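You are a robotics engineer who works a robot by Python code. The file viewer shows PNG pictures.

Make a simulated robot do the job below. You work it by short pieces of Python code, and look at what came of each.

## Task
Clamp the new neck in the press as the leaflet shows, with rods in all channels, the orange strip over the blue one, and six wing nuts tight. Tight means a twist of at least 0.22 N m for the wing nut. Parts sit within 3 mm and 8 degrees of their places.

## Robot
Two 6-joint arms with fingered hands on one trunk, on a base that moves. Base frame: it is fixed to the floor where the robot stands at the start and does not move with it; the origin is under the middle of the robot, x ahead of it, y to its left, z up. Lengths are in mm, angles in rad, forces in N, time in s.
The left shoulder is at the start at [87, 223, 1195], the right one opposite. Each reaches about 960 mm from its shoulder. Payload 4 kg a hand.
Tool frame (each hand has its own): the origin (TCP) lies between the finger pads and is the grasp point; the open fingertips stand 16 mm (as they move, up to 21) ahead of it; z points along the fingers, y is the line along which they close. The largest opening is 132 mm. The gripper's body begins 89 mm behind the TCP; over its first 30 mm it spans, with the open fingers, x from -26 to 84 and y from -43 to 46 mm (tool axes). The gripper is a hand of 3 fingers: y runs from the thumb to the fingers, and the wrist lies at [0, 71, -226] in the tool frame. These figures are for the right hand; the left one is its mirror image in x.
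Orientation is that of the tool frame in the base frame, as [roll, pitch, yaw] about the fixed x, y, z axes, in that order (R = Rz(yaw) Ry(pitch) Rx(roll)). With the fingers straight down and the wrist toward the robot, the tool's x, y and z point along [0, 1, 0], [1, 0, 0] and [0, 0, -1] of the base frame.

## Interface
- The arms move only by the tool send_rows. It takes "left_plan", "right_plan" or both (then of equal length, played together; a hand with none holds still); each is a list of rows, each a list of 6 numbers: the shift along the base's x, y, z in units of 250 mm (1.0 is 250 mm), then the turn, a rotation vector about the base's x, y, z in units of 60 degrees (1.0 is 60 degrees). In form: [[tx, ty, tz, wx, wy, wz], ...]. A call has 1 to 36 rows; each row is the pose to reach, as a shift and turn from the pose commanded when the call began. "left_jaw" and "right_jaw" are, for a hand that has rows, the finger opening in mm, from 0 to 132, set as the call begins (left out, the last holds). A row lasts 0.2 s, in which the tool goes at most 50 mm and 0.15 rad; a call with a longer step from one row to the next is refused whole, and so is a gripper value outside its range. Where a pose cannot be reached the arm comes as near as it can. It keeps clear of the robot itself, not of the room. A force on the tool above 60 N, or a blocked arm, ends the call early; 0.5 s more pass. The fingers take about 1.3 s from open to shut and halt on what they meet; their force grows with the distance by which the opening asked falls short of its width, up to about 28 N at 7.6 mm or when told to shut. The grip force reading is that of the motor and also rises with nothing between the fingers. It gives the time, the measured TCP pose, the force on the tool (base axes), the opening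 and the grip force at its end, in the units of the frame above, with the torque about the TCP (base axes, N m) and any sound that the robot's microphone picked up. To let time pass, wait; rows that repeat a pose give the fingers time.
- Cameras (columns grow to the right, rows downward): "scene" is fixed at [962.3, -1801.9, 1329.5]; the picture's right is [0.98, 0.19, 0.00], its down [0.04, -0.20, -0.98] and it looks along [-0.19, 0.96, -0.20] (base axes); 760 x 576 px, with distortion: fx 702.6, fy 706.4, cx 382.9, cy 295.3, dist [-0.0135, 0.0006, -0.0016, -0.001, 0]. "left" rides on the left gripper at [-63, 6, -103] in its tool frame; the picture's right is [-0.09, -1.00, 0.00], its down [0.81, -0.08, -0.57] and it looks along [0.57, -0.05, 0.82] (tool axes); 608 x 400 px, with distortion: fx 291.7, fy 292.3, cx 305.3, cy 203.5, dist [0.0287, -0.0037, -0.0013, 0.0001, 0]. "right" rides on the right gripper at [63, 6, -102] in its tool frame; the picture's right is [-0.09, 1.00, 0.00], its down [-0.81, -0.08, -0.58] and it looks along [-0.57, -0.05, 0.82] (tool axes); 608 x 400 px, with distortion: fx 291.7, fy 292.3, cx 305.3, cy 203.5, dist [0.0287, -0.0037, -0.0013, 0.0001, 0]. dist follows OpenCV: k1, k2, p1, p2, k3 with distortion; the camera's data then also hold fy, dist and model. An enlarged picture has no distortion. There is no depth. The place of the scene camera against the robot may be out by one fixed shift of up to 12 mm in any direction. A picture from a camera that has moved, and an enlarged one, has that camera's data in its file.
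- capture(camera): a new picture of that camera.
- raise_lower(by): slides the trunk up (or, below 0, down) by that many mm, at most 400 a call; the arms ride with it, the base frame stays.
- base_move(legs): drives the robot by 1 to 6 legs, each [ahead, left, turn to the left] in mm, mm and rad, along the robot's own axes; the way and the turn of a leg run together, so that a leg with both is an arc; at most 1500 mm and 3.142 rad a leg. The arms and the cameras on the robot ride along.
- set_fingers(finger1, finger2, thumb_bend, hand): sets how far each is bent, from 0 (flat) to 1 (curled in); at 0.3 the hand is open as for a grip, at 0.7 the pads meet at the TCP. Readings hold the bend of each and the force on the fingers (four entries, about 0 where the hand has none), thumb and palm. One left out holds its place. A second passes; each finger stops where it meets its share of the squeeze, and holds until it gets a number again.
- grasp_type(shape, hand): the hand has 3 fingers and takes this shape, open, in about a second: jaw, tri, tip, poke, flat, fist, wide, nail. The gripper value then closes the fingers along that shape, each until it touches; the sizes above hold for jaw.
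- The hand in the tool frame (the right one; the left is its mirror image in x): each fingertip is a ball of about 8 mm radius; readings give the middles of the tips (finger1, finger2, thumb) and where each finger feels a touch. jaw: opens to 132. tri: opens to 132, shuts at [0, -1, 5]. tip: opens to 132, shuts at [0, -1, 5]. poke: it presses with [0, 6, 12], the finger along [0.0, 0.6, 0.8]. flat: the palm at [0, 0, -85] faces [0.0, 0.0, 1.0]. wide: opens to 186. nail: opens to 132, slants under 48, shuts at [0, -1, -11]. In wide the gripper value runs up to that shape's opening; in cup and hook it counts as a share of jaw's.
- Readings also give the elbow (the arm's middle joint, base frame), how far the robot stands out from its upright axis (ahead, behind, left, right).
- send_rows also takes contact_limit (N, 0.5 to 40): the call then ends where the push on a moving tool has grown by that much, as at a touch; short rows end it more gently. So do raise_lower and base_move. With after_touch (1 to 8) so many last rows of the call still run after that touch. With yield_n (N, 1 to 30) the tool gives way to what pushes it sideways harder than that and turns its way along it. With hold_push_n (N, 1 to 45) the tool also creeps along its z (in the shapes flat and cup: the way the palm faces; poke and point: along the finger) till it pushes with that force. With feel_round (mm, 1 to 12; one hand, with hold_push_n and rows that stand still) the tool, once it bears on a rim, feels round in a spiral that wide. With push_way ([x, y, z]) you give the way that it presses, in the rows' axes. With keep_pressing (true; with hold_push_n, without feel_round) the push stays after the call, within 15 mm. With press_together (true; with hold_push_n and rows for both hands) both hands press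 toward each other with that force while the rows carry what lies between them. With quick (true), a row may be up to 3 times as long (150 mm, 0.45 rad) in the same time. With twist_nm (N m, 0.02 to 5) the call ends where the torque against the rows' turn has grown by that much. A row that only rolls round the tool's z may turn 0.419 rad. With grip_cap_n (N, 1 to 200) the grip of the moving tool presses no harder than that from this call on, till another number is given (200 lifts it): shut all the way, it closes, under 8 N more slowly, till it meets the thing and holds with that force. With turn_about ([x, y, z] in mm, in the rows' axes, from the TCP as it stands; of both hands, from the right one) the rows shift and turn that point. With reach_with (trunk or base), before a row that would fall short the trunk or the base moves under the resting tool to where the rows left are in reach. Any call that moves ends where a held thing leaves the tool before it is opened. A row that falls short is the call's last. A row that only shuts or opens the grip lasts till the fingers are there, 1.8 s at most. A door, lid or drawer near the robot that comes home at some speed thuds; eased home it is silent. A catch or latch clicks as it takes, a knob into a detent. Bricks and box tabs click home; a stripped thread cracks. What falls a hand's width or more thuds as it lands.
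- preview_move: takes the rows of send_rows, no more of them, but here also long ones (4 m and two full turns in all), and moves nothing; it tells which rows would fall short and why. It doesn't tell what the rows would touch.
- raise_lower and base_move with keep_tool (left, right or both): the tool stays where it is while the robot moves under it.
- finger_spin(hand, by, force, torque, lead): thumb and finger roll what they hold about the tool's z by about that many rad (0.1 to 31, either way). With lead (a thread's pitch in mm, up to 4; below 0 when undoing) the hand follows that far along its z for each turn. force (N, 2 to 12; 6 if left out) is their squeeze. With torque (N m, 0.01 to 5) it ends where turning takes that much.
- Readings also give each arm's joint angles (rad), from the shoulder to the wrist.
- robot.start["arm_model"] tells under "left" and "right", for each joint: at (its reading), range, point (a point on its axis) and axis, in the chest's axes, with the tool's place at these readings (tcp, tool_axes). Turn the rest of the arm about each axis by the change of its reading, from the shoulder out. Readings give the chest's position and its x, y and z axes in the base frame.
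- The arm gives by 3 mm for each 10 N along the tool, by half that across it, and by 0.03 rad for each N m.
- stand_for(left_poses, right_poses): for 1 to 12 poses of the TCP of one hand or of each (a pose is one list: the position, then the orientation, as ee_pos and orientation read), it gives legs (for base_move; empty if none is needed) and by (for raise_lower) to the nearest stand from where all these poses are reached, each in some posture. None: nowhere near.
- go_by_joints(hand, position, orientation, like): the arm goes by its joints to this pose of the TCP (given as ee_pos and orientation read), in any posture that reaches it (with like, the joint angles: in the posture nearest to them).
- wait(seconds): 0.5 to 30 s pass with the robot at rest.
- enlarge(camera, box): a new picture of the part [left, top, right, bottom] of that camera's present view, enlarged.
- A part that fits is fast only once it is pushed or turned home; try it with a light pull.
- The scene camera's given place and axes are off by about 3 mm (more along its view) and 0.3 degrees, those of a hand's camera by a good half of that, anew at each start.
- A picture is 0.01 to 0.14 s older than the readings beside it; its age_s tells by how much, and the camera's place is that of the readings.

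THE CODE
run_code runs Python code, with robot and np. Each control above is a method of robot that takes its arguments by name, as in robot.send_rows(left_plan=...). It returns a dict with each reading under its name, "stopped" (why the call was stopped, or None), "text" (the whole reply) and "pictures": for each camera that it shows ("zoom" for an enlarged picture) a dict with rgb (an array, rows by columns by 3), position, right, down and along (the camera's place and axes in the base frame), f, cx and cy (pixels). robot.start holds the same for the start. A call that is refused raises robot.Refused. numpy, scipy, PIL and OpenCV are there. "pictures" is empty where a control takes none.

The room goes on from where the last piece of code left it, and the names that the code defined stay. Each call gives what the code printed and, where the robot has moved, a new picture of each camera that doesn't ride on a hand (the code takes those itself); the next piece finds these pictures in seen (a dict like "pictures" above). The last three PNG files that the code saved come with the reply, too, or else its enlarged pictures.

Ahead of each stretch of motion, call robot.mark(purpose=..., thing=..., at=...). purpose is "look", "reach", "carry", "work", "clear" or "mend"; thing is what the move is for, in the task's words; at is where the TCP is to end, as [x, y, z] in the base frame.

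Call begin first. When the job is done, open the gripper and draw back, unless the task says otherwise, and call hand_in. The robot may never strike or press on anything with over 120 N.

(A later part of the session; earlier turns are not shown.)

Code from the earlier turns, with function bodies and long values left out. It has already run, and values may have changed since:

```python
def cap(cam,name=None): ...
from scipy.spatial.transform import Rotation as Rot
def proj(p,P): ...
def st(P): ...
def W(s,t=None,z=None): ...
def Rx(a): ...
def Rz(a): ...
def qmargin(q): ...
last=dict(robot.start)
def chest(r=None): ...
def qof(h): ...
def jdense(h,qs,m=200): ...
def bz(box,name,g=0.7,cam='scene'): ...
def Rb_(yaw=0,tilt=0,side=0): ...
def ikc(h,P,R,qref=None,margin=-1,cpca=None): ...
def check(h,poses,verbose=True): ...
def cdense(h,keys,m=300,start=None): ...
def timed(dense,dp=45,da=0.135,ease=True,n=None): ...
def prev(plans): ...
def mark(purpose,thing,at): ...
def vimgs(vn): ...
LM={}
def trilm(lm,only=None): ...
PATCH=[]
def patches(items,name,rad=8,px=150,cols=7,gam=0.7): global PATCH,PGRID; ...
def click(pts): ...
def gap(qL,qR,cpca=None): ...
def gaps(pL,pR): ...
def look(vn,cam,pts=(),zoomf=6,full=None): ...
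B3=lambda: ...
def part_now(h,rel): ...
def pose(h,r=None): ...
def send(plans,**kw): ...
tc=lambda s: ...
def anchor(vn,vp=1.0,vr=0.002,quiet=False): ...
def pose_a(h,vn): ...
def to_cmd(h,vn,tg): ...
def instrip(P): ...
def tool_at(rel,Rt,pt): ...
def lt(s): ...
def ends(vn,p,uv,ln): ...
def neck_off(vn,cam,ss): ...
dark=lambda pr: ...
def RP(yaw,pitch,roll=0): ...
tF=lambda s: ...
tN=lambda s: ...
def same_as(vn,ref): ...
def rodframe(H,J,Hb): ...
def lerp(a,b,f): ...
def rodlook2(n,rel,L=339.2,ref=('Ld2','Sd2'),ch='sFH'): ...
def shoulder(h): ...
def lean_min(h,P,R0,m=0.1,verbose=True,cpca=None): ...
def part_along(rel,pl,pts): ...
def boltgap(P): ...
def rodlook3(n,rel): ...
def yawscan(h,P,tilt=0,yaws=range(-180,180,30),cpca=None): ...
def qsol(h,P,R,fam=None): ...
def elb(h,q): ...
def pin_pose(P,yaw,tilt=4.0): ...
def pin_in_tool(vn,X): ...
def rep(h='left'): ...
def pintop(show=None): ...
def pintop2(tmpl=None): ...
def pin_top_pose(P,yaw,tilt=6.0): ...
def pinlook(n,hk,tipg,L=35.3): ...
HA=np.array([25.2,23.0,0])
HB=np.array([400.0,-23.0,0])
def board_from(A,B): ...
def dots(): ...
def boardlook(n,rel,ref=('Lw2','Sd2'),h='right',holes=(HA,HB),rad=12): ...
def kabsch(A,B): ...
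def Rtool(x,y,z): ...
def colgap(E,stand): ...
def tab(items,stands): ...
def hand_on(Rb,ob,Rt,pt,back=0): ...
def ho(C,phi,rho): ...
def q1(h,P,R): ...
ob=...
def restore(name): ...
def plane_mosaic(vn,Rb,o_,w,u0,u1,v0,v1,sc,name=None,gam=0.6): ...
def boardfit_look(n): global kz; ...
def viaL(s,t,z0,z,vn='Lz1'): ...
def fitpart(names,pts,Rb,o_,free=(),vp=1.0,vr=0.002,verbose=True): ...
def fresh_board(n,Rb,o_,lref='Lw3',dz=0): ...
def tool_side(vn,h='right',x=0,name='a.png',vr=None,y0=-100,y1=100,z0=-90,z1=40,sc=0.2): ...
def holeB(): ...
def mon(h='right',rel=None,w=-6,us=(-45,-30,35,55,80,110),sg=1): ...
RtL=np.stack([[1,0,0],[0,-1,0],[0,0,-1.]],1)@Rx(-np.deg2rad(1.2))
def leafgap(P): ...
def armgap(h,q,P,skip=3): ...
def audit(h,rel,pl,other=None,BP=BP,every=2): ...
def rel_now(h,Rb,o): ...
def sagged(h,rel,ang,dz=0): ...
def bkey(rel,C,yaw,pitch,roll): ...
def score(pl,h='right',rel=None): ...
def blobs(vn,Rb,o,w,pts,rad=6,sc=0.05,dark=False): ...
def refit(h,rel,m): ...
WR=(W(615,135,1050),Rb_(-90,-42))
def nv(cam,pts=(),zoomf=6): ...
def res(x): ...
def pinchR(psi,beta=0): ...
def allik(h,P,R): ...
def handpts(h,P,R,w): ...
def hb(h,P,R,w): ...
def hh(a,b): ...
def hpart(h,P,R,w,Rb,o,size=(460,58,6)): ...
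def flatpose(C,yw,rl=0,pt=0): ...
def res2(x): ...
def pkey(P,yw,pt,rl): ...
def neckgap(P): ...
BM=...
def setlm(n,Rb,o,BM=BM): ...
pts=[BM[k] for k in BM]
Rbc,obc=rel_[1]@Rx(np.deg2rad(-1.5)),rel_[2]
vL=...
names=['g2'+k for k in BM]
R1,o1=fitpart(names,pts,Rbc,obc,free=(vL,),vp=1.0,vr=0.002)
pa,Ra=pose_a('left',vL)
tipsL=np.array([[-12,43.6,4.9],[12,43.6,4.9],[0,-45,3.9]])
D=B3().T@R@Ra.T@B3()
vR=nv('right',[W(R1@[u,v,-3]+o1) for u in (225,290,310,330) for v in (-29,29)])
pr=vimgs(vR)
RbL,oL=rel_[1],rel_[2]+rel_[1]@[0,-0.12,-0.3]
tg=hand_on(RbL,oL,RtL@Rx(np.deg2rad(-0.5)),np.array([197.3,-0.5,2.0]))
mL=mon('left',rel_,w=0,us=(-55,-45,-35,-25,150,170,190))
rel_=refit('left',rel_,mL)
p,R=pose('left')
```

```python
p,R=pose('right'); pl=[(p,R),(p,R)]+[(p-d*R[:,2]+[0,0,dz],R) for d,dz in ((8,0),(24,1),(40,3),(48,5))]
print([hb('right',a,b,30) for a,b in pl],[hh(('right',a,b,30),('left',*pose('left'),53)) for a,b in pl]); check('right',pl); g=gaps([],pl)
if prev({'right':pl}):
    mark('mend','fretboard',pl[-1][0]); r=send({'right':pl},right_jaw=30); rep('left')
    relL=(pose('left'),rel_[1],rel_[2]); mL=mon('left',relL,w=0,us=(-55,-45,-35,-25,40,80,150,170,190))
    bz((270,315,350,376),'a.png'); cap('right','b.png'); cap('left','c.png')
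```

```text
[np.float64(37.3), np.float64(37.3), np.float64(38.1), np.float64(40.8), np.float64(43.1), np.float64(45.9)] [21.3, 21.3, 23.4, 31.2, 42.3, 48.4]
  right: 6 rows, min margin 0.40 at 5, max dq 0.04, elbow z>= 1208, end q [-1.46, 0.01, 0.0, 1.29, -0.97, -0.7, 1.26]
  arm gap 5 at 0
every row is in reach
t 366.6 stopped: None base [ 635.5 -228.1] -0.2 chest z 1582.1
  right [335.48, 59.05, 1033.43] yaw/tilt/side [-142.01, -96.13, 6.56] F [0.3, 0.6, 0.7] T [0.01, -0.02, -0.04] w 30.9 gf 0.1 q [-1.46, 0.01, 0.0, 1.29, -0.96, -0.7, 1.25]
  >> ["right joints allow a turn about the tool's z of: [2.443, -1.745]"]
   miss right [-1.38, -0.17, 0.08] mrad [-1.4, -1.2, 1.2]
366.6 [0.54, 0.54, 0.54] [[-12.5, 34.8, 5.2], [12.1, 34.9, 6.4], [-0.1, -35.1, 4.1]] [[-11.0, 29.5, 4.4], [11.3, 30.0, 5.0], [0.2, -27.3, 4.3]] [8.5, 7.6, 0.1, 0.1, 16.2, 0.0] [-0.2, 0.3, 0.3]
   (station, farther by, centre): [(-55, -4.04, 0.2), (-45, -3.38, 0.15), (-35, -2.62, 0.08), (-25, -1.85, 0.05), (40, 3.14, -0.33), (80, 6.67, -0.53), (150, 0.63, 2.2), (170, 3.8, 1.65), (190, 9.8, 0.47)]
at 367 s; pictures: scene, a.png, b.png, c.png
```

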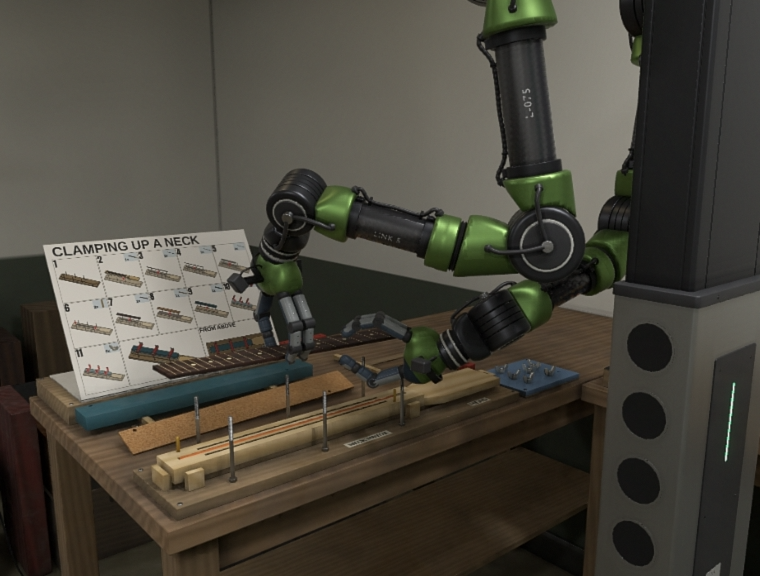

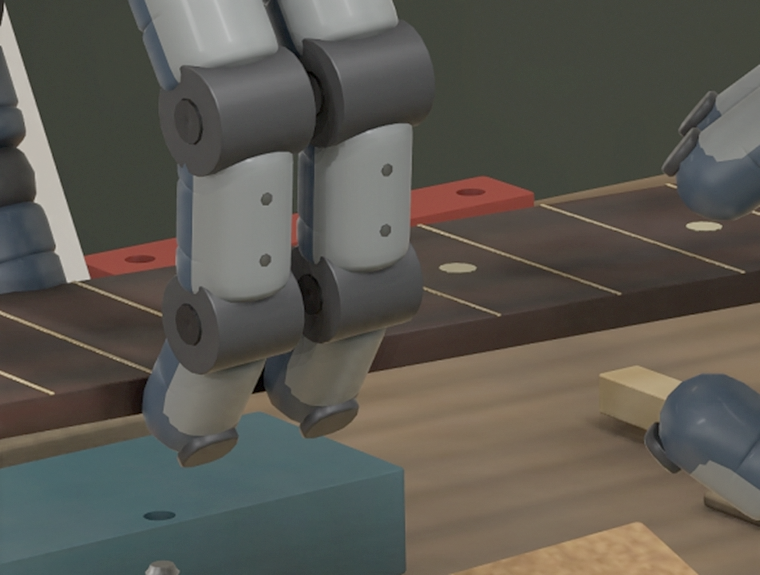

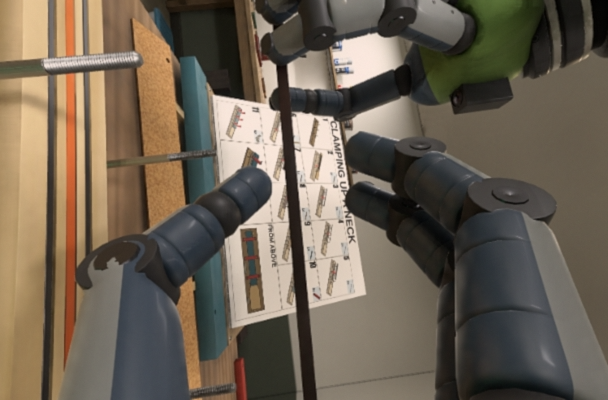

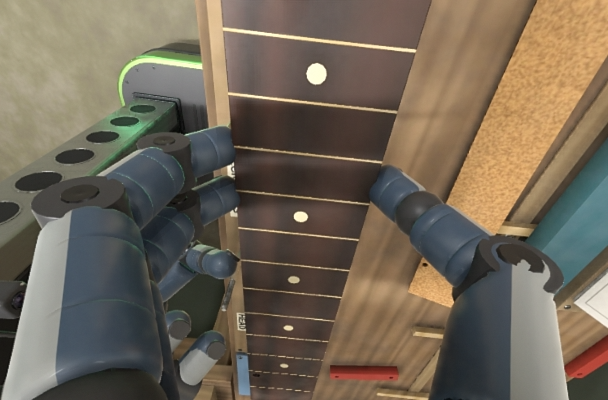

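```python
relL=refit('left',relL,mL[:6]); mL=mon('left',relL,w=0,us=(-55,-45,-35,-25,40,80,150,170,190)); relL=refit('left',relL,mL)
p,R=pose('left'); print(np.array([relL[1].T@(st(p+R@v)-relL[2]) for v in last['left_fingertips']]).round(1), np.rad2deg(Rot.from_matrix(relL[1]).as_euler('ZYX')).round(2))
bz((235,0,335,66),'b.png',cam='right'); bz((235,65,335,131),'c.png',cam='right');
```

```text
pitch 4.53 depth 0.18 yaw -0.31 side -0.1
   (station, farther by, centre): [(-55, 0.09, -0.15), (-45, 0.09, -0.1), (-35, 0.09, -0.1), (-25, 0.09, -0.05), (40, -0.42, 0.1), (80, -0.59, 0.2), (150, -0.84, 0.38), (170, -1.09, 0.45), (190, -1.18, 0.47)]
   pitch -0.31 depth -0.14 yaw 0.15 side 0.0
[[184.2 -34.7  -4.1]
 [208.8 -34.8  -3.5]
 [196.4  35.2  -4. ]] [ 0.5  2.3 -0.8]
at 367 s; pictures: b.png, c.png
```

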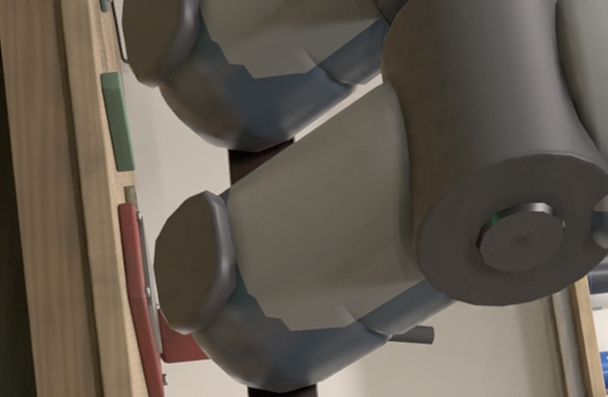

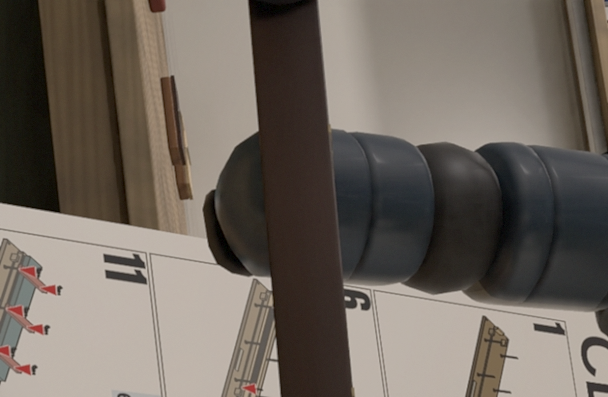

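```python
cp,ca=chest()
OB=np.array([48.5,100.1,0.])
pA,pB=st(LM['pinA']),st(LM['pinB']); yw,oP=board_from(np.r_[pA[:2],0],np.r_[pB[:2],0]) if len(HA)==3 else (None,None); print(HA,HB,yw,oP)
RP0=Rz(np.deg2rad(yw))
def place(rel,z,R=RP0,o=oP,d=(0,0)): return tool_at(rel,R,[o[0]+d[0],o[1]+d[1],z])
dLl=cdense('left',[place(relL,1005),place(relL,950)]); 
qW=ikc('right',*WR,np.array([-0.15,-0.25,0,1.82,1.43,-1.42,1.59])); dj,Qj=jdense('right',[qW])
for i in range(0,200,20): print(st(dj[i][0]).round(),(B3().T@dj[i][1][:,2]).round(2),end=' | ')
print()
mids=[(W(420,5,1038),dj[40][1]),(W(560,10,1050),dj[110][1]),(W(615,90,1052),dj[170][1]),WR]
plW=timed(cdense('right',mids),dp=36,da=0.135); check('right',plW); plL=[pose('left')]*3+timed(dLl,n=len(plW)-3); check('left',plL)
for i,(a,b) in enumerate(zip(plL,plW)):
    D=B3().T@a[1]@pose('left')[1].T@B3(); Rb=D@relL[1]; o=D@(relL[2]-st(pose('left')[0]))+st(a[0])
    if i%2==0: print(i,st(b[0]).round(),'R-board',hpart('right',*b,60,Rb,o),'R-bolt',hb('right',*b,60),'L-bolt',hb('left',*a,53),st(a[0]).round())
g=gaps(plL,plW); ok=prev({'left':plL,'right':plW})
```

```text
[25.2 23.   0. ] [400. -23.   0.] -0.0002601633186680288 [ 48.5 100.1   0. ]
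[ 335.   59. 1033.] [-0.7  0.7  0.1] | [ 396.  127. 1004.] [-0.5  0.9 -0.1] | [460. 169. 971.] [-0.3  0.9 -0.3] | [517. 187. 941.] [-0.1  0.9 -0.5] | [563. 187. 918.] [ 0.1  0.8 -0.7] | [593. 174. 905.] [ 0.1  0.6 -0.8] | [608. 158. 906.] [ 0.   0.4 -0.9] | [613. 144. 921.] [-0.1  0.2 -1. ] | [611. 135. 952.] [-0.3  0.1 -1. ] | [611. 133. 996.] [-0.5  0.  -0.9] | 
  right: 25 rows, min margin 0.19 at 4, max dq 0.16, elbow z>= 1206, end q [-0.14, -0.25, 0.0, 1.82, 1.43, -1.44, 1.58]
  left: 25 rows, min margin 0.43 at 0, max dq 0.02, elbow z>= 1214, end q [0.81, -0.32, 0.0, 1.9, 0.56, -1.17, 2.25]
0 [ 345.   51. 1034.] R-board 26.9 R-bolt 52.5 L-bolt 52.2 [ 247.  110. 1034.]
2 [ 376.   24. 1035.] R-board 50.8 R-bolt 61.2 L-bolt 52.2 [ 247.  110. 1034.]
4 [ 407.    7. 1037.] R-board 61.1 R-bolt 54.9 L-bolt 47.9 [ 246.  107. 1028.]
6 [ 440.    5. 1039.] R-board 60.3 R-bolt 50.3 L-bolt 41.6 [ 245.  104. 1020.]
8 [ 473.    6. 1042.] R-board 60.7 R-bolt 57.4 L-bolt 34.5 [ 245.  101. 1012.]
10 [ 506.    7. 1046.] R-board 66.9 R-bolt 73.6 L-bolt 28.0 [ 245.  100. 1004.]
12 [ 538.    8. 1049.] R-board 75.3 R-bolt 94.0 L-bolt 22.5 [245. 100. 996.]
14 [ 565.   11. 1050.] R-board 84.9 R-bolt 113.3 L-bolt 18.4 [245. 100. 988.]
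16 [ 588.   29. 1051.] R-board 88.8 R-bolt 126.9 L-bolt 15.9 [245. 100. 980.]
18 [ 606.   58. 1052.] R-board 96.9 R-bolt 141.3 L-bolt 14.0 [245. 100. 972.]
20 [ 615.   89. 1052.] R-board 112.1 R-bolt 156.3 L-bolt 10.5 [245. 100. 963.]
22 [ 615.  119. 1051.] R-board 125.4 R-bolt 162.3 L-bolt 9.6 [245. 100. 955.]
24 [ 615.  135. 1050.] R-board 132.5 R-bolt 163.6 L-bolt 9.6 [245. 100. 951.]
  arm gap -86 at 7
right hand would fall short: row 4, 5, 6, 7, 8, 9, 10, 11, 12, 13, 14, 15, 16, 17, 18, 19, 20, 21, 22, 23, 24, 25 (row 4: the arm would meet the other arm; short by 16.0 mm and 0.122 rad; another posture of the arm reaches the last pose; with reach_with the robot looks for a place from which the rows are in reach)
left fingertips at the last pose, as now bent (base frame): [[637.0, -844.0, 946.0], [652.0, -825.0, 947.0], [589.0, -791.0, 946.0]]
right fingertips at the last pose, as now bent (base frame): [[819.0, -482.0, 1031.0], [837.0, -497.0, 1030.0], [807.0, -517.0, 1063.0]]
at 367 s; pictures: scene
```

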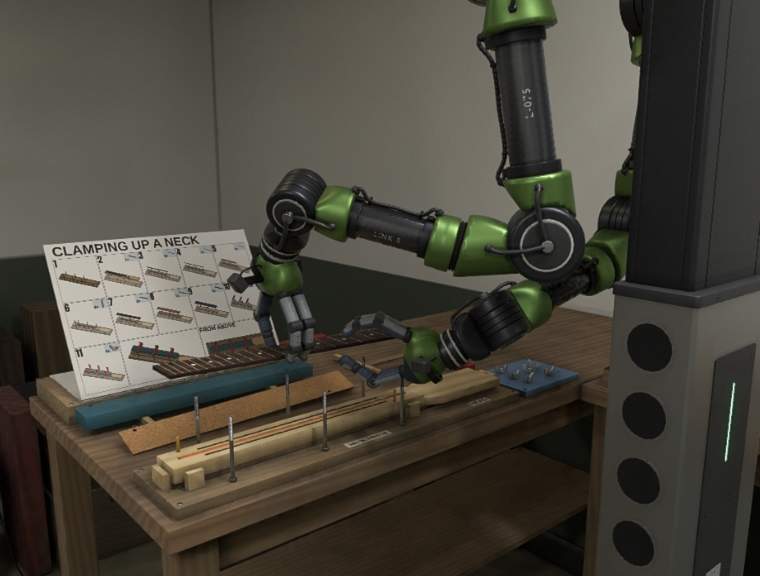

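```python
qLf=ikc('left',*place(relL,950)); qL0=qof('left')
for P,y,tl in (((600,105,1050),90,50),((600,105,1030),90,60),((600,95,1020),80,60),((590,90,1010),75,65),((590,90,1030),70,55),((600,100,1000),85,65)):
    Rw=Rb_(y,tl); q=ikc('right',W(*P),Rw); c=W(*P)+Rw@[63,6,-102]
    ang=[np.rad2deg(np.arctan2([-(Rw.T@(LM[k]+[0,0,10]-c))[0],(Rw.T@(LM[k]+[0,0,10]-c))[1]],(Rw.T@(LM[k]+[0,0,10]-c))[2])).round() for k in ('pinA','pinB')]
    pl=timed(cdense('right',[(W(440,22,1036),Rb_(52,92)),(W(545,45,1036),Rb_((y+60)/2,82)),(W(*P),Rw)]),dp=36); qq=qof('right'); gs=[]; ms=[]
    for a,b in pl: qq=ikc('right',a,b,qq); gs.append(min(gap(qL0,qq),gap(qLf,qq))); ms.append(qmargin(qq))
    print(P,y,tl,q.round(1),'cam',st(c).round(),ang,'n',len(pl),'m',round(min(ms),2),'gap',np.round(gs[::2]))
```

```text
(600, 105, 1050) 90 50 [-0.5 -0.3  0.   2.1  0.2 -1.7 -1.1] cam [ 674.   42. 1120.] [array([ 8., 23.]), array([7., 2.])] n 13 m 0.29 gap [ 28.  50. 108. 152. 188. 208. 215.]
(600, 105, 1030) 90 60 [-0.4 -0.3  0.   2.   0.3 -1.5 -1.2] cam [ 685.   42. 1086.] [array([ 8., 17.]), array([ 7., -1.])] n 12 m 0.36 gap [ 28.  49. 106. 149. 195. 228.]
(600, 95, 1020) 80 60 [-0.4 -0.4  0.   2.   0.3 -1.4 -1. ] cam [ 673.   18. 1076.] [array([-0., 18.]), array([ 4., -0.])] n 11 m 0.37 gap [ 29.  51. 107. 155. 196. 212.]
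(590, 90, 1010) 75 65 [-0.5 -0.4  0.   2.   0.3 -1.2 -0.9] cam [ 661.    6. 1059.] [array([-4., 14.]), array([ 3., -3.])] n 11 m 0.37 gap [ 29.  47. 100. 137. 184. 205.]
(590, 90, 1030) 70 55 [-0.6 -0.4  0.   2.1  0.2 -1.4 -0.6] cam [ 644.    3. 1093.] [array([-8., 20.]), array([ 1., -1.])] n 12 m 0.37 gap [ 29.  49. 101. 138. 163. 175.]
(600, 100, 1000) 85 65 [-0.3 -0.4  0.   1.9  0.4 -1.3 -1.2] cam [ 684.   29. 1049.] [array([ 4., 15.]), array([6., 1.])] n 11 m 0.36 gap [ 28.  49. 105. 150. 211. 239.]
at 367 s; pictures: none, as the robot has not moved
```

```python
WR=(W(592,108,1048),Rb_(91,50))
plW=timed(cdense('right',[(W(440,24,1036),Rb_(52,92)),(W(545,45,1038),Rb_(74,80)),WR]),dp=30,da=0.11); check('right',plW)
plL=[pose('left')]*2+timed(dLl,n=len(plW)); check('left',plL)
for i,a in enumerate(plL):
    b=plW[min(i,len(plW)-1)]; D=B3().T@a[1]@pose('left')[1].T@B3(); Rb=D@relL[1]; o=D@(relL[2]-st(pose('left')[0]))+st(a[0])
    if i%2==0: print(i,st(b[0]).round(),'R-board',hpart('right',*b,31,Rb,o),'R-bolt',hb('right',*b,31),'L-bolt',hb('left',*a,53),st(a[0]).round())
g=gaps(plL,plW); ok=prev({'left':plL,'right':plW})
if g>12 and ok:
    mark('carry','fretboard',plL[-1][0]); r=send({'left':plL,'right':plW}); rep('left')
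    mL=mon('left',relL,w=0,us=(-55,-45,-35,-25,40,80,150,170,190)); cap('right','b.png'); cap('left','c.png')
```

```text
right: 15 rows, min margin 0.30 at 14, max dq 0.58, elbow z>= 1206, end q [-0.49, -0.24, 0.0, 2.03, 0.16, -1.71, -1.07]
  left: 17 rows, min margin 0.43 at 0, max dq 0.02, elbow z>= 1214, end q [0.81, -0.32, 0.0, 1.9, 0.56, -1.17, 2.25]
0 [ 351.   50. 1034.] R-board 19.1 R-bolt 46.7 L-bolt 52.2 [ 247.  110. 1034.]
2 [ 406.   28. 1035.] R-board 38.8 R-bolt 26.4 L-bolt 49.7 [ 246.  108. 1030.]
4 [ 465.   25. 1036.] R-board 37.0 R-bolt 37.6 L-bolt 40.4 [ 245.  103. 1019.]
6 [ 517.   35. 1037.] R-board 27.0 R-bolt 73.9 L-bolt 29.9 [ 245.  100. 1007.]
8 [ 554.   50. 1039.] R-board 45.4 R-bolt 109.9 L-bolt 21.5 [245. 100. 994.]
10 [ 577.   71. 1042.] R-board 72.2 R-bolt 137.7 L-bolt 16.7 [245. 100. 982.]
12 [ 589.   95. 1046.] R-board 95.3 R-bolt 151.1 L-bolt 13.1 [245. 100. 970.]
14 [ 592.  108. 1048.] R-board 108.0 R-bolt 151.8 L-bolt 9.6 [245. 100. 957.]
16 [ 592.  108. 1048.] R-board 112.0 R-bolt 151.8 L-bolt 9.6 [245. 100. 951.]
  arm gap 31 at 0
every row is in reach
t 370.6 stopped: None base [ 635.5 -228.1] -0.2 chest z 1580.6
  left [246.47, 99.87, 950.51] yaw/tilt/side [-179.81, 1.67, -4.13] F [-0.2, 0.5, 0.0] T [-0.02, 0.05, 0.01] w 53.0 gf 16.3 q [0.8, -0.32, 0.0, 1.9, 0.55, -1.17, 2.26]
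  right [594.74, 107.12, 1047.64] yaw/tilt/side [91.15, 50.42, -0.07] F [0.8, 0.4, 0.4] T [0.01, -0.01, -0.02] w 31.0 gf 0.0 q [-0.48, -0.24, 0.0, 2.03, 0.16, -1.71, -1.08]
  >> ["left joints allow a turn about the tool's z of: [1.222, -0.524]", "right joints allow a turn about the tool's z of: [0.524, -1.745]"]
   miss left [1.75, -0.5, -0.53] mrad [-1.7, 4.4, 2.3]
   miss right [2.74, -0.88, -0.36] mrad [-1.0, 7.3, 3.6]
370.6 [0.54, 0.54, 0.54] [[-12.5, 34.8, 5.2], [12.2, 35.4, 5.0], [-0.1, -35.1, 4.1]] [[-12.4, 28.6, 5.3], [11.9, 29.1, 5.2], [0.1, -28.9, 4.7]] [8.3, 8.7, 0.0, 0.1, 16.9, 0.1] [-0.5, 0.2, 0.0]
   (station, farther by, centre): [(-55, 0.77, -0.1), (-45, 0.34, 0.07), (-35, 0.34, 0.07), (-25, 0.09, 0.1), (40, -3.54, -0.8), (80, -0.68, 0.32), (150, -0.93, 0.35), (170, -1.1, 0.35), (190, -1.26, 0.4)]
at 371 s; pictures: scene, b.png, c.png
```

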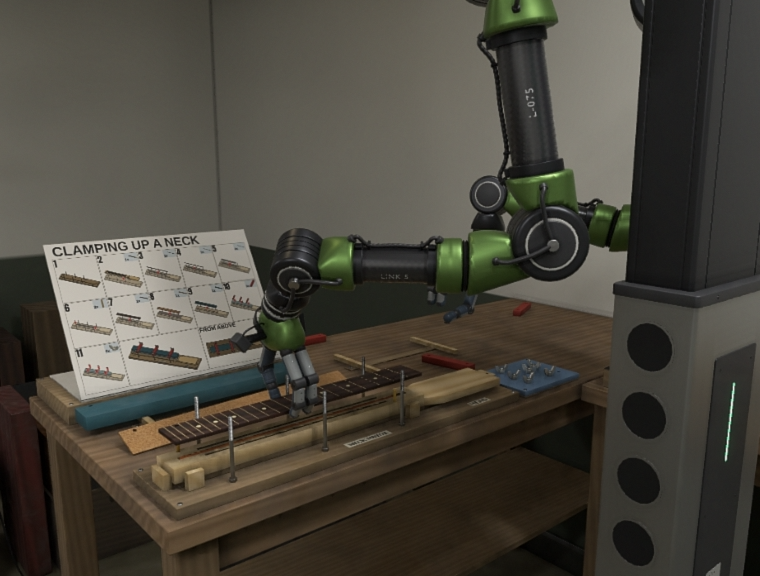

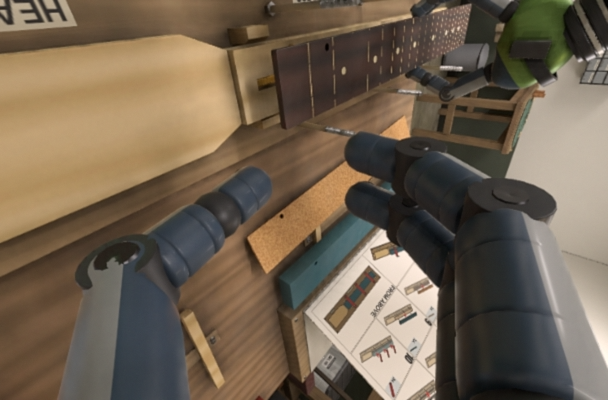

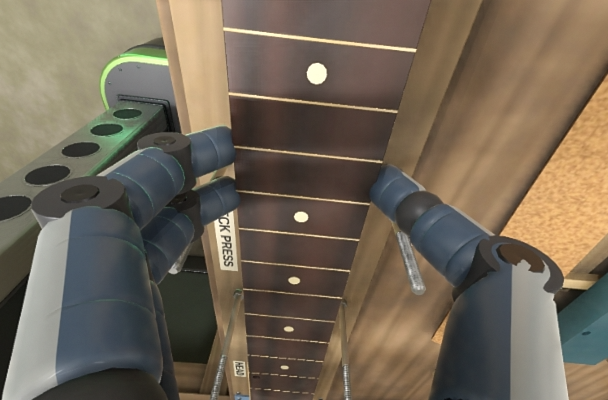

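```python
relL=refit('left',relL,[x for x in mL if x[0]!=40]); Rb,o=part_now('left',relL); print(o.round(2),np.rad2deg(Rot.from_matrix(Rb).as_euler('ZYX')).round(2))
setlm('g3',Rb,o); fx=['B1N','B2N','B3N','B1F','B2F','B3F','pinA','pinB']
P_=[LM['g3'+k] for k in BM]+[LM[k] for k in fx]
vS=nv('scene',P_); vL=nv('left',P_); vR=nv('right',P_); vRw=vR
patches([('g3'+k,vS) for k in ('c1','c2','hA','hB','c3','c4')]+[('g3'+k,vR) for k in ('c1','c2','hA','hB','c3','c4')]+[(k,vR) for k in ('B1N','B2N','B3N','B1F','B2F','B3F')]+[('g3'+k,vL) for k in ('d0','d1','d3','d4')]+[(k,vL) for k in ('B2F','B2N')],'a.png',rad=9,px=200,cols=6)
```

```text
pitch -0.41 depth 0.08 yaw 0.09 side 0.11
[ 50.2  99.  948.8] [ 0.2 -0.2 -0.1]
at 371 s; pictures: a.png
```

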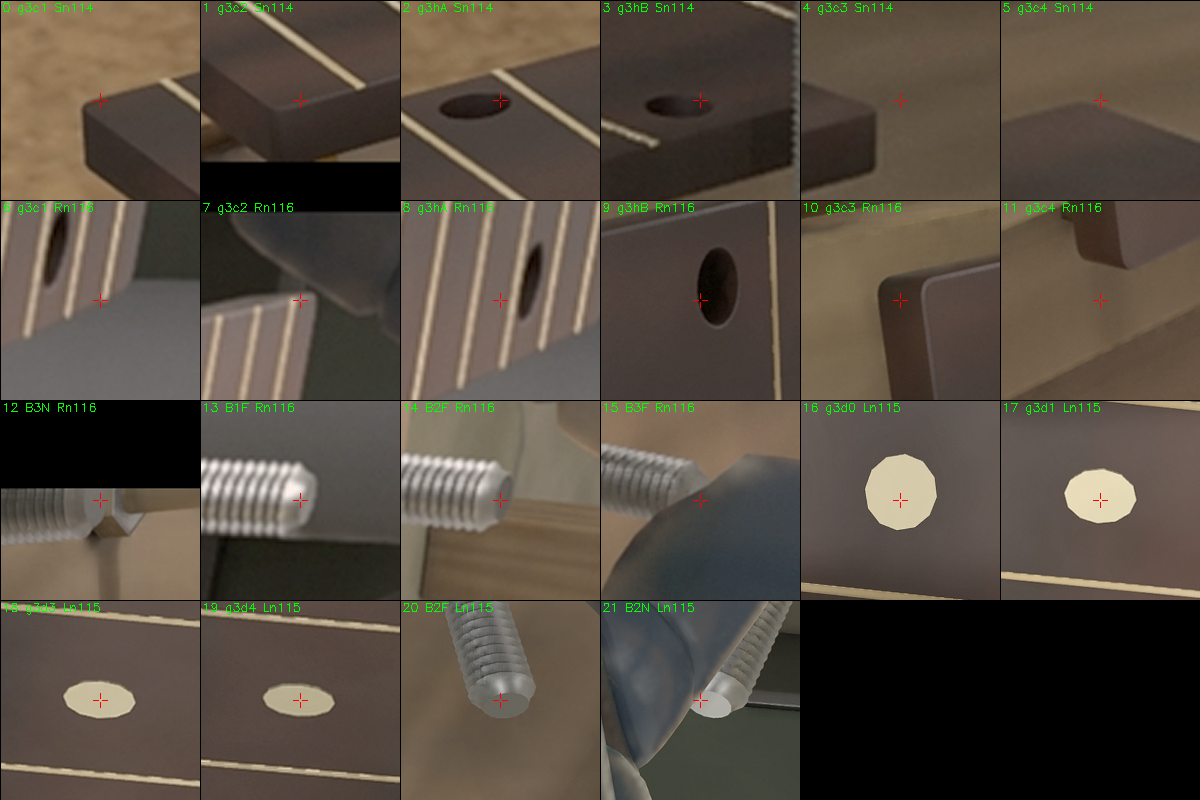

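```python
click([(81,105),(274,108),(475,105),(678,106),(877,110),(1083,101),(131,285),(318,293),(531,281),(718,287),(922,282),(1127,271),(306,495),(505,494),(901,492),(1100,496),(100,700),(299,700),(505,705),(710,705)])
fx2=['sTN','sTF','sHN','sHF','u3','uA','uB','b1R','b2F']
look(vR,'right',[LM[k] for k in fx2]); look(vS,'scene',[LM['pinA'],LM['pinB']])
patches([(k,vR) for k in fx2]+[(k,vS) for k in ('pinA','pinB','B1N','B3N')],'a.png',rad=9,px=200,cols=6)
print({k:st(LM[k]).round(1).tolist() for k in fx2})
```

```text
{'sTN': [715.2, 33.9, 878.4], 'sTF': [715.3, 166.1, 878.6], 'sHN': [33.1, 34.0, 878.2], 'sHF': [33.2, 166.3, 878.2], 'u3': [484.4, 433.6, 897.9], 'uA': [48.8, 425.5, 898.6], 'uB': [423.5, 380.5, 898.4], 'b1R': [679.9, 627.3, 875.9], 'b2F': [769.6, 322.9, 875.6]}
at 371 s; pictures: a.png
```

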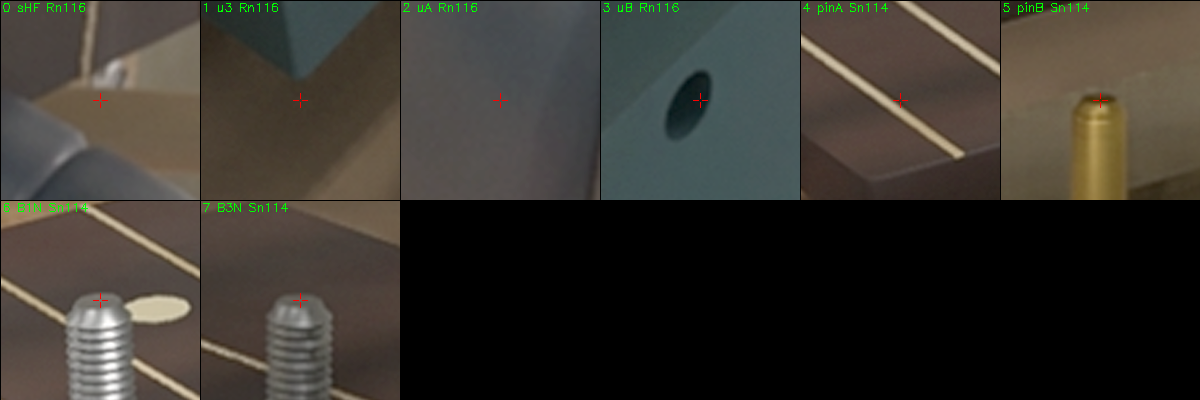

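```python
names=['g3'+k for k in BM]
R1,o1=fitpart(names,pts,Rb,o,free=(vL,vR),vp=1.5,vr=0.003); print(o1.round(2),np.rad2deg(Rot.from_matrix(R1).as_euler('ZYX')).round(2))
def offs(R1,o1,th=6):
    a=R1@(HA+[0,0,-th])+o1-pA; b=R1@(HB+[0,0,-th])+o1-pB; print('   hole - pin top: A',a.round(2),'B',b.round(2)); return a,b
offs(R1,o1); print('L true - reading',(st(pose_a('left',vL)[0])-st(pose('left')[0])).round(2))
```

```text
res [-1.3, -1.4, -0.4, 0.1, 1.9, 0.2, 0.7, -1.4, 1.1, -1.1, -1.0, 1.4, 2.1, -0.7, 0.1, 0.4, -0.0, -0.2, 0.0, 1.4, 1.7, 0.3, 0.3, -1.7, 0.2, -1.2, 0.5, -1.5, 0.1, -1.0, 0.4, 0.4, 0.5, 0.5, -0.6, -0.6, -2.8, 1.7, 0.5, 1.9] {'Ln115': [-0.64, -0.7, -1.24], 'Rn116': [0.59, 2.2, -1.91]}
[ 47.8  98.1 949.3] [ 0.3 -0.1  0.6]
   hole - pin top: A [-0.9 -1.8 12. ] B [-0.3  0.  12.4]
L true - reading [-1.5 -0.6  0.3]
at 371 s; pictures: none, as the robot has not moved
```

```python
relL=(pose('left'),R1,o1)
tg=place(relL,939.6,d=(-0.2,0)); r=send({'left':[lerp(pose('left'),tg,f_) for f_ in (0.4,0.8,1.0)]})
def meas(n,rel,h='left',sk=('c1','c2','hA','hB','c3','c4'),rk=('c1','c2','hA','hB','c3','c4'),lk=('d0','d1','d3','d4'),lf=('B2F','B2N'),BM_=None):
    global vS,vL,vR,Rb,o,names,pts
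    BM_=BM_ or BM; Rb,o=part_now(h,rel); setlm(n,Rb,o,BM_); names=[n+k for k in BM_]; pts=[BM_[k] for k in BM_]
    vS=nv('scene',[LM[n+k] for k in sk]); vL=nv('left',[LM[n+k] for k in lk]+[LM[k] for k in lf]); vR=nv('right',[LM[n+k] for k in rk]); same_as(vR,vRw)
    patches([(n+k,vS) for k in sk]+[(n+k,vR) for k in rk]+[(n+k,vL) for k in lk]+[(k,vL) for k in lf],'a.png',rad=9,px=200,cols=6)
meas('g4',relL); offs(Rb,o)
```

```text
t 371.5 stopped: None base [ 635.5 -228. ] -0.2 chest z 1580.6
  left [245.04, 101.02, 941.11] yaw/tilt/side [-179.79, 2.48, -4.16] F [-0.7, -0.2, 0.3] T [0.01, 0.05, -0.01] w 53.0 gf 16.1 q [0.79, -0.31, 0.0, 1.87, 0.54, -1.16, 2.26]
  >> ["left joints allow a turn about the tool's z of: [1.396, -0.524]"]
   miss left [-1.86, 0.13, 0.74] mrad [-4.1, -2.8, 5.3]
   hole - pin top: A [-2.4 -0.8  2.1] B [-1.7  1.1  3.4]
at 372 s; pictures: scene, a.png
```

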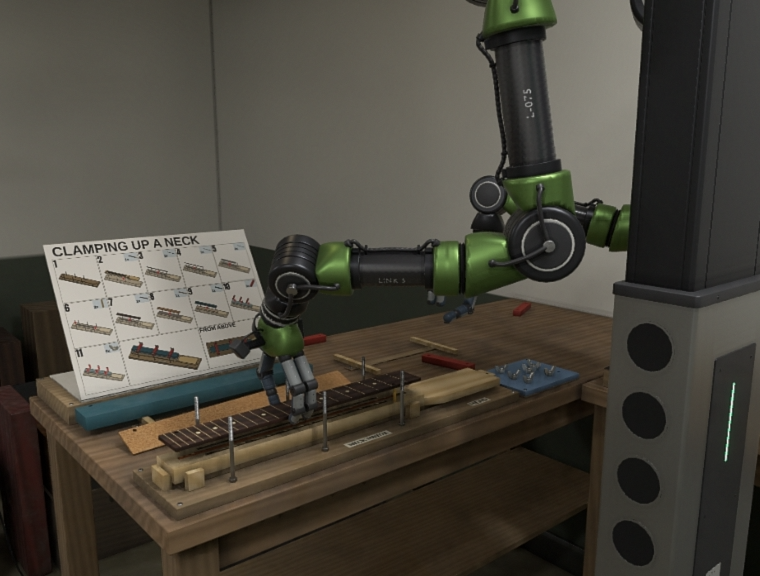

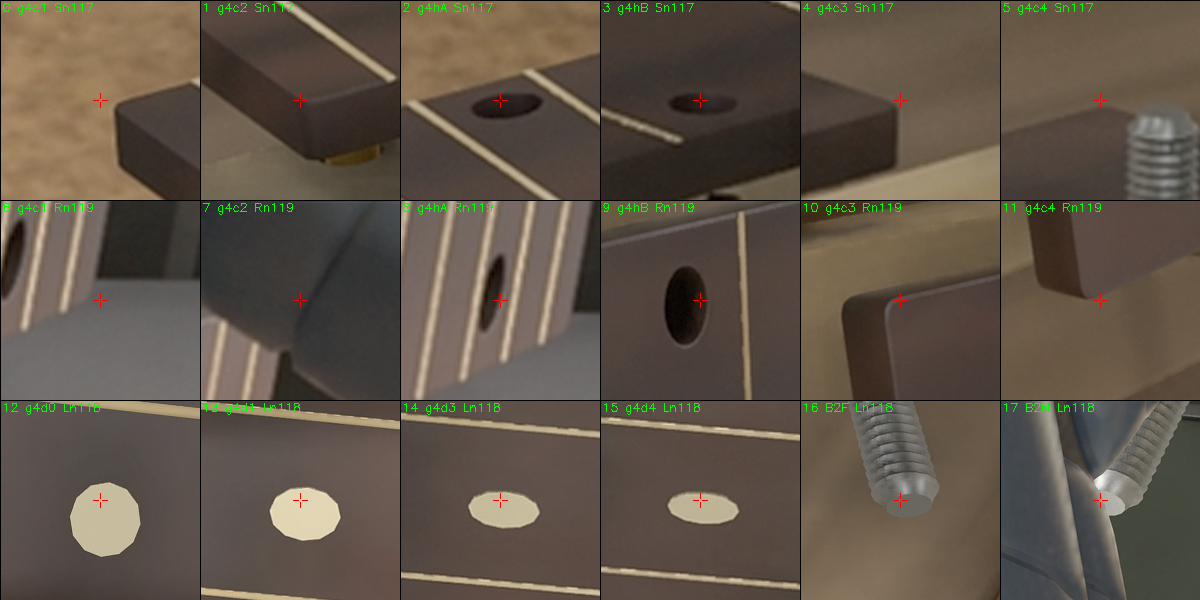

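```python
click([(112,104),(305,104),(507,106),(703,104),(898,108),(92,297),(492,293),(686,306),(885,303),(1086,300),(105,519),(305,514),(504,510),(703,508),(909,505),(1104,503)])
R1,o1=fitpart(names,pts,Rb,o,free=(vL,),vp=1.5,vr=0.003); print(o1.round(2),np.rad2deg(Rot.from_matrix(R1).as_euler('ZYX')).round(2)); offs(R1,o1)
for k,pn in (('hA',pA),('hB',pB)): print(k,(st(trilm('g4'+k))-pn).round(2))
look(vS,'scene',[LM['pinA']-[0,0,15],LM['pinB']-[0,0,10]])
LM['tmpA']=LM['pinA']; LM['tmpB']=LM['pinB']; patches([('tmpA',vS),('tmpB',vS)],'a.png',rad=20,px=500,cols=2)
```

```text
res [-0.4, -0.1, 0.1, -0.0, 2.4, -0.6, 1.3, -0.8, -0.0, 1.4, 2.4, -0.4, 0.7, 0.5, 0.1, 1.6, 1.1, 0.7, 0.3, -1.4, -0.0, -1.1, 0.0, -1.9, 0.1, -0.9, 0.3, 0.4, -2.1, 1.7, 1.3, 2.1] {'Ln118': [-0.82, -0.25, -0.25]}
[ 47.3  98.8 939.4] [ 0.4 -0.1 -0.3]
   hole - pin top: A [-1.5 -1.1  1.7] B [-0.8  1.3  2.6]
hA [-2.  -1.3  7.6]
hB [-0.8  1.6  8.7]
at 372 s; pictures: a.png
```

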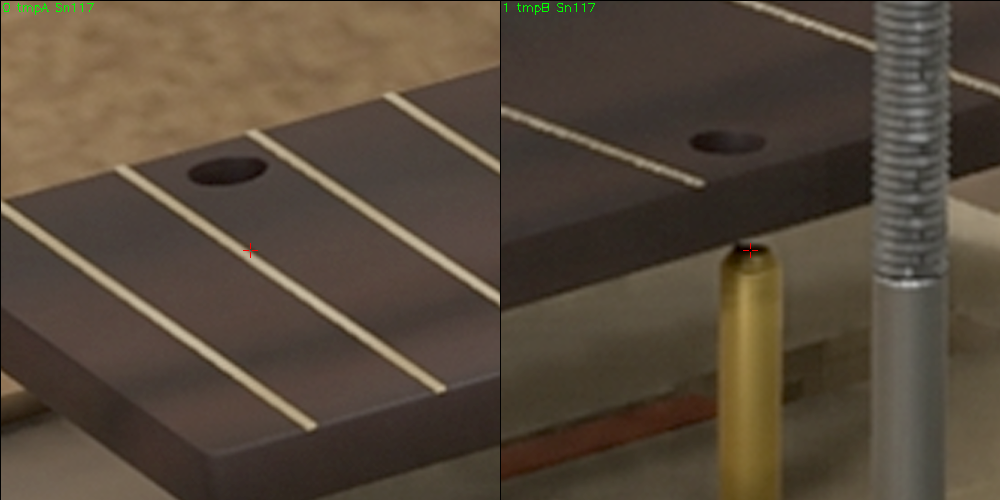

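```python
relL=(pose('left'),R1,o1)
pl=[place(relL,z,d=(0.0,0)) for z in (939.0,938.8,938.0,936.0,933.5,931.0)]
r=send({'left':pl},contact_limit=2); rep('left'); mL=mon('left',relL,w=0,us=(-55,-45,-35,-25,80,150,170,190))
vS=nv('scene',[LM['pinA'],LM['pinB']]); vR=nv('right',[LM['pinA'],LM['pinB']]); same_as(vR,vRw)
patches([('tmpA',vS),('tmpB',vS),('tmpA',vR),('tmpB',vR)],'a.png',rad=18,px=400,cols=2)
```

```text
t 373.3 stopped: None base [ 635.5 -228.1] -0.2 chest z 1580.6
  left [247.36, 100.82, 931.89] yaw/tilt/side [179.61, 1.83, -3.96] F [0.3, -0.4, -0.7] T [-0.01, 0.04, -0.01] w 53.0 gf 16.6 q [0.8, -0.31, 0.0, 1.84, 0.56, -1.13, 2.23]
  >> ["left joints allow a turn about the tool's z of: [1.396, -0.524]"]
   miss left [1.12, -0.18, -0.52] mrad [5.9, 1.8, -4.0]
373.3 [0.54, 0.54, 0.54] [[-12.5, 34.8, 5.2], [12.2, 35.4, 5.0], [-0.1, -35.1, 4.1]] [[-11.9, 29.0, 4.6], [12.1, 28.9, 4.5], [0.0, -29.2, 3.3]] [8.3, 8.7, 0.1, 0.0, 16.9, 0.0] [0.5, 0.0, -0.7]
   (station, farther by, centre): [(-55, 0.09, 0.65), (-45, 0.17, 0.62), (-35, -0.34, 0.72), (-25, -0.34, 0.72), (80, -0.34, 0.47), (150, -0.17, 0.32), (170, -0.43, 0.25), (190, -0.43, 0.2)]
at 373 s; pictures: scene, a.png
```

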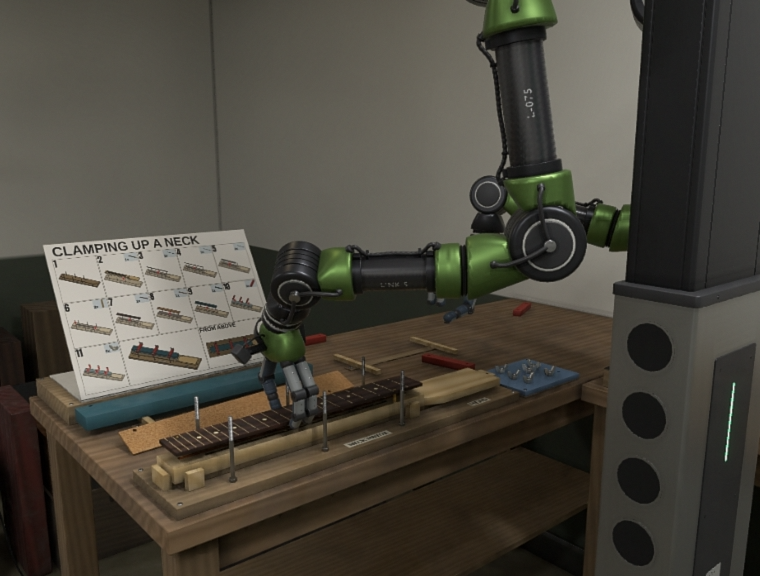

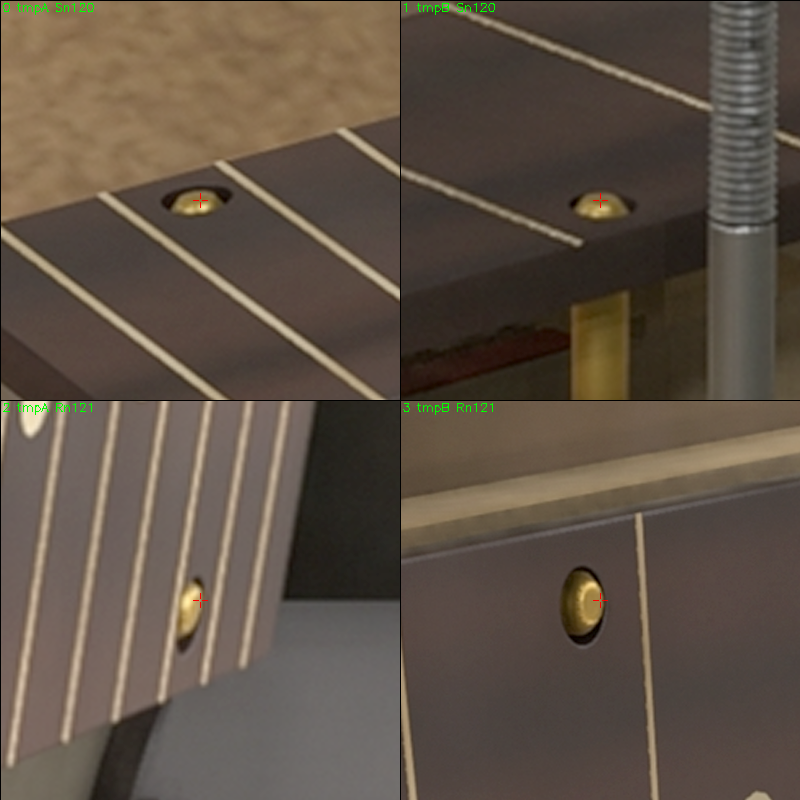

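```python
p,R=pose('left'); pl=[(p-[0,0,d],R) for d in (3.5,7.5,10.5,11.8)]
r=send({'left':pl},contact_limit=3); rep('left')
if r['stopped'] is None or st(pose('left')[0])[2]<924:
    mark('clear','fretboard',pose('left')[0]); r=send({'left':[pose('left')]*2},left_jaw=72); rep('left')
vS=nv('scene',[LM['pinA']-[0,0,10],LM['pinB']-[0,0,10]]); vR=nv('right',[LM['pinA']-[0,0,10],LM['pinB']-[0,0,10]]); same_as(vR,vRw)
LM['tmpA']=W(73.9,123.1,915.3); LM['tmpB']=W(448.3,77.1,915.3)
patches([('tmpA',vS),('tmpB',vS),('tmpA',vR),('tmpB',vR)],'a.png',rad=26,px=400,cols=2)
```

```text
t 375.0 stopped: None base [ 635.5 -228.1] -0.2 chest z 1580.6
  left [246.68, 100.74, 921.58] yaw/tilt/side [179.66, 1.83, -4.03] F [-0.3, -0.5, 0.0] T [-0.01, 0.07, 0.01] w 53.3 gf 15.8 q [0.8, -0.31, 0.0, 1.8, 0.57, -1.1, 2.21]
  >> ["left joints allow a turn about the tool's z of: [1.396, -0.524]"]
   miss left [-0.68, -0.08, 1.48] mrad [-0.1, -1.2, 0.9]
375.0 [0.54, 0.54, 0.54] [[-11.1, 34.4, 5.4], [12.1, 34.2, 5.0], [-0.1, -35.1, 4.1]] [[-11.7, 28.6, 5.0], [11.2, 28.5, 5.2], [-0.5, -28.5, 3.9]] [7.4, 8.3, 0.1, 0.0, 15.7, 0.0] [0.2, -0.5, 0.0]
t 376.6 stopped: None base [ 635.5 -228.1] -0.2 chest z 1580.6
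  left [247.01, 100.93, 921.94] yaw/tilt/side [179.65, 1.82, -4.08] F [-0.8, 0.2, -0.1] T [-0.01, -0.01, 0.03] w 71.2 gf 0.1 q [0.8, -0.31, 0.0, 1.8, 0.57, -1.1, 2.21]
  >> ["left joints allow a turn about the tool's z of: [1.396, -0.524]"]
   miss left [0.33, 0.19, 0.37] mrad [0.2, -1.0, -0.1]
376.6 [0.48, 0.48, 0.48] [[-11.9, 44.2, 4.5], [11.3, 43.8, 5.0], [0.2, -45.1, 4.3]] None [0.0, 0.0, 0.0, 0.1, 0.0, 0.0] [-0.6, -0.5, -0.1]
at 377 s; pictures: scene, a.png
```

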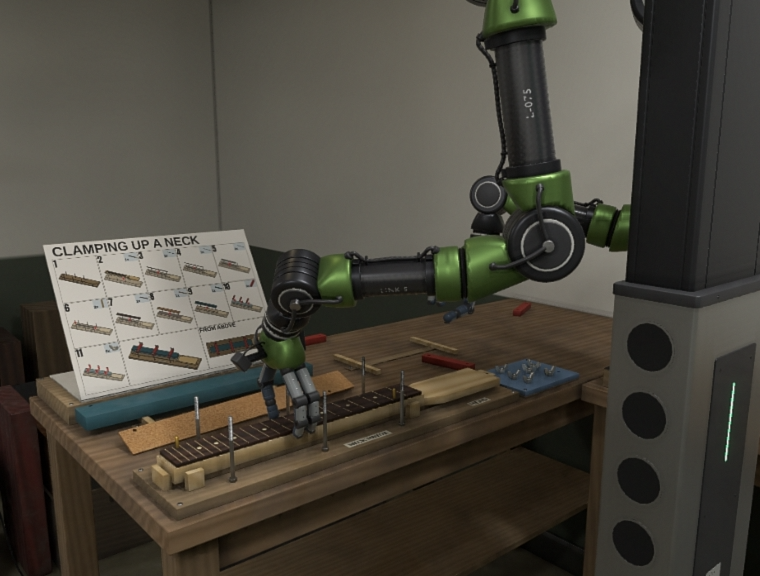

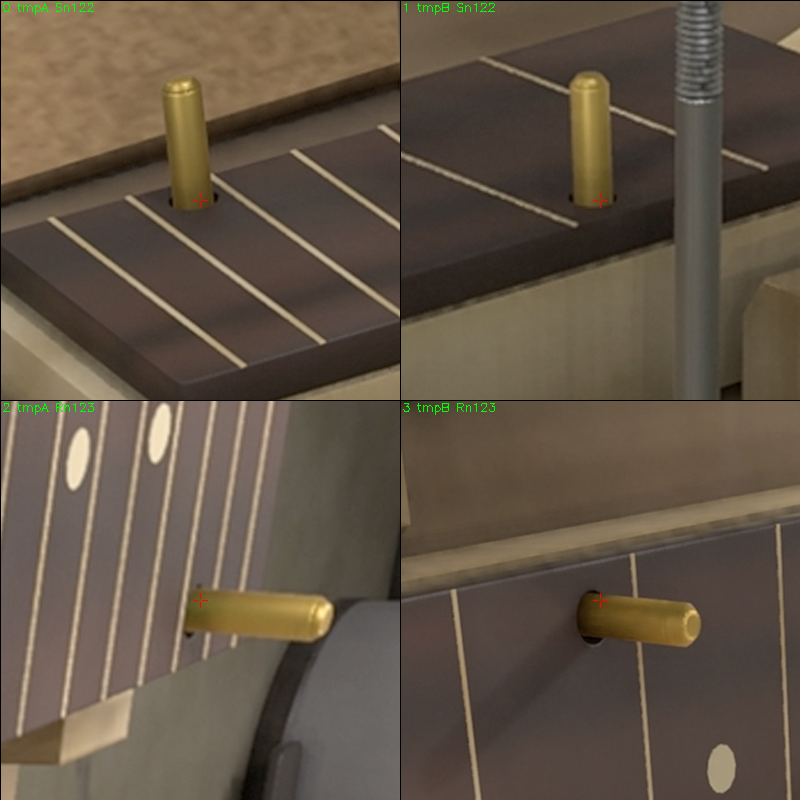

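```python
for k,(u,v),vn in (('pA2',(181,80),vS),('pB2',(589,75),vS),('pA2',(326,618),vR),('pB2',(693,624),vR),('hA2',(193,200),vS),('hB2',(593,199),vS),('hA2',(195,611),vR),('hB2',(593,617),vR)):
    px,cols=PGRID; i=int(v//px)*cols+int(u//px); lm_,vn_,p0,M=PATCH[i]; uv=M@np.array([u%px,v%px,1]); ob(k,vn_,p0,uv[0],uv[1])
for k in ('pA2','pB2','hA2','hB2'): print(k,st(trilm(k)).round(2))
bz((130,400,250,491),'a.png'); bz((350,360,450,436),'b.png'); bz((200,10,360,140),'c.png',cam='right');
```

```text
pA2 [ 70.8 123.3 916.3]
pB2 [446.1  78.2 913.8]
hA2 [ 73.6 124.5 914.9]
hB2 [449.   79.1 914.6]
at 377 s; pictures: a.png, b.png, c.png
```

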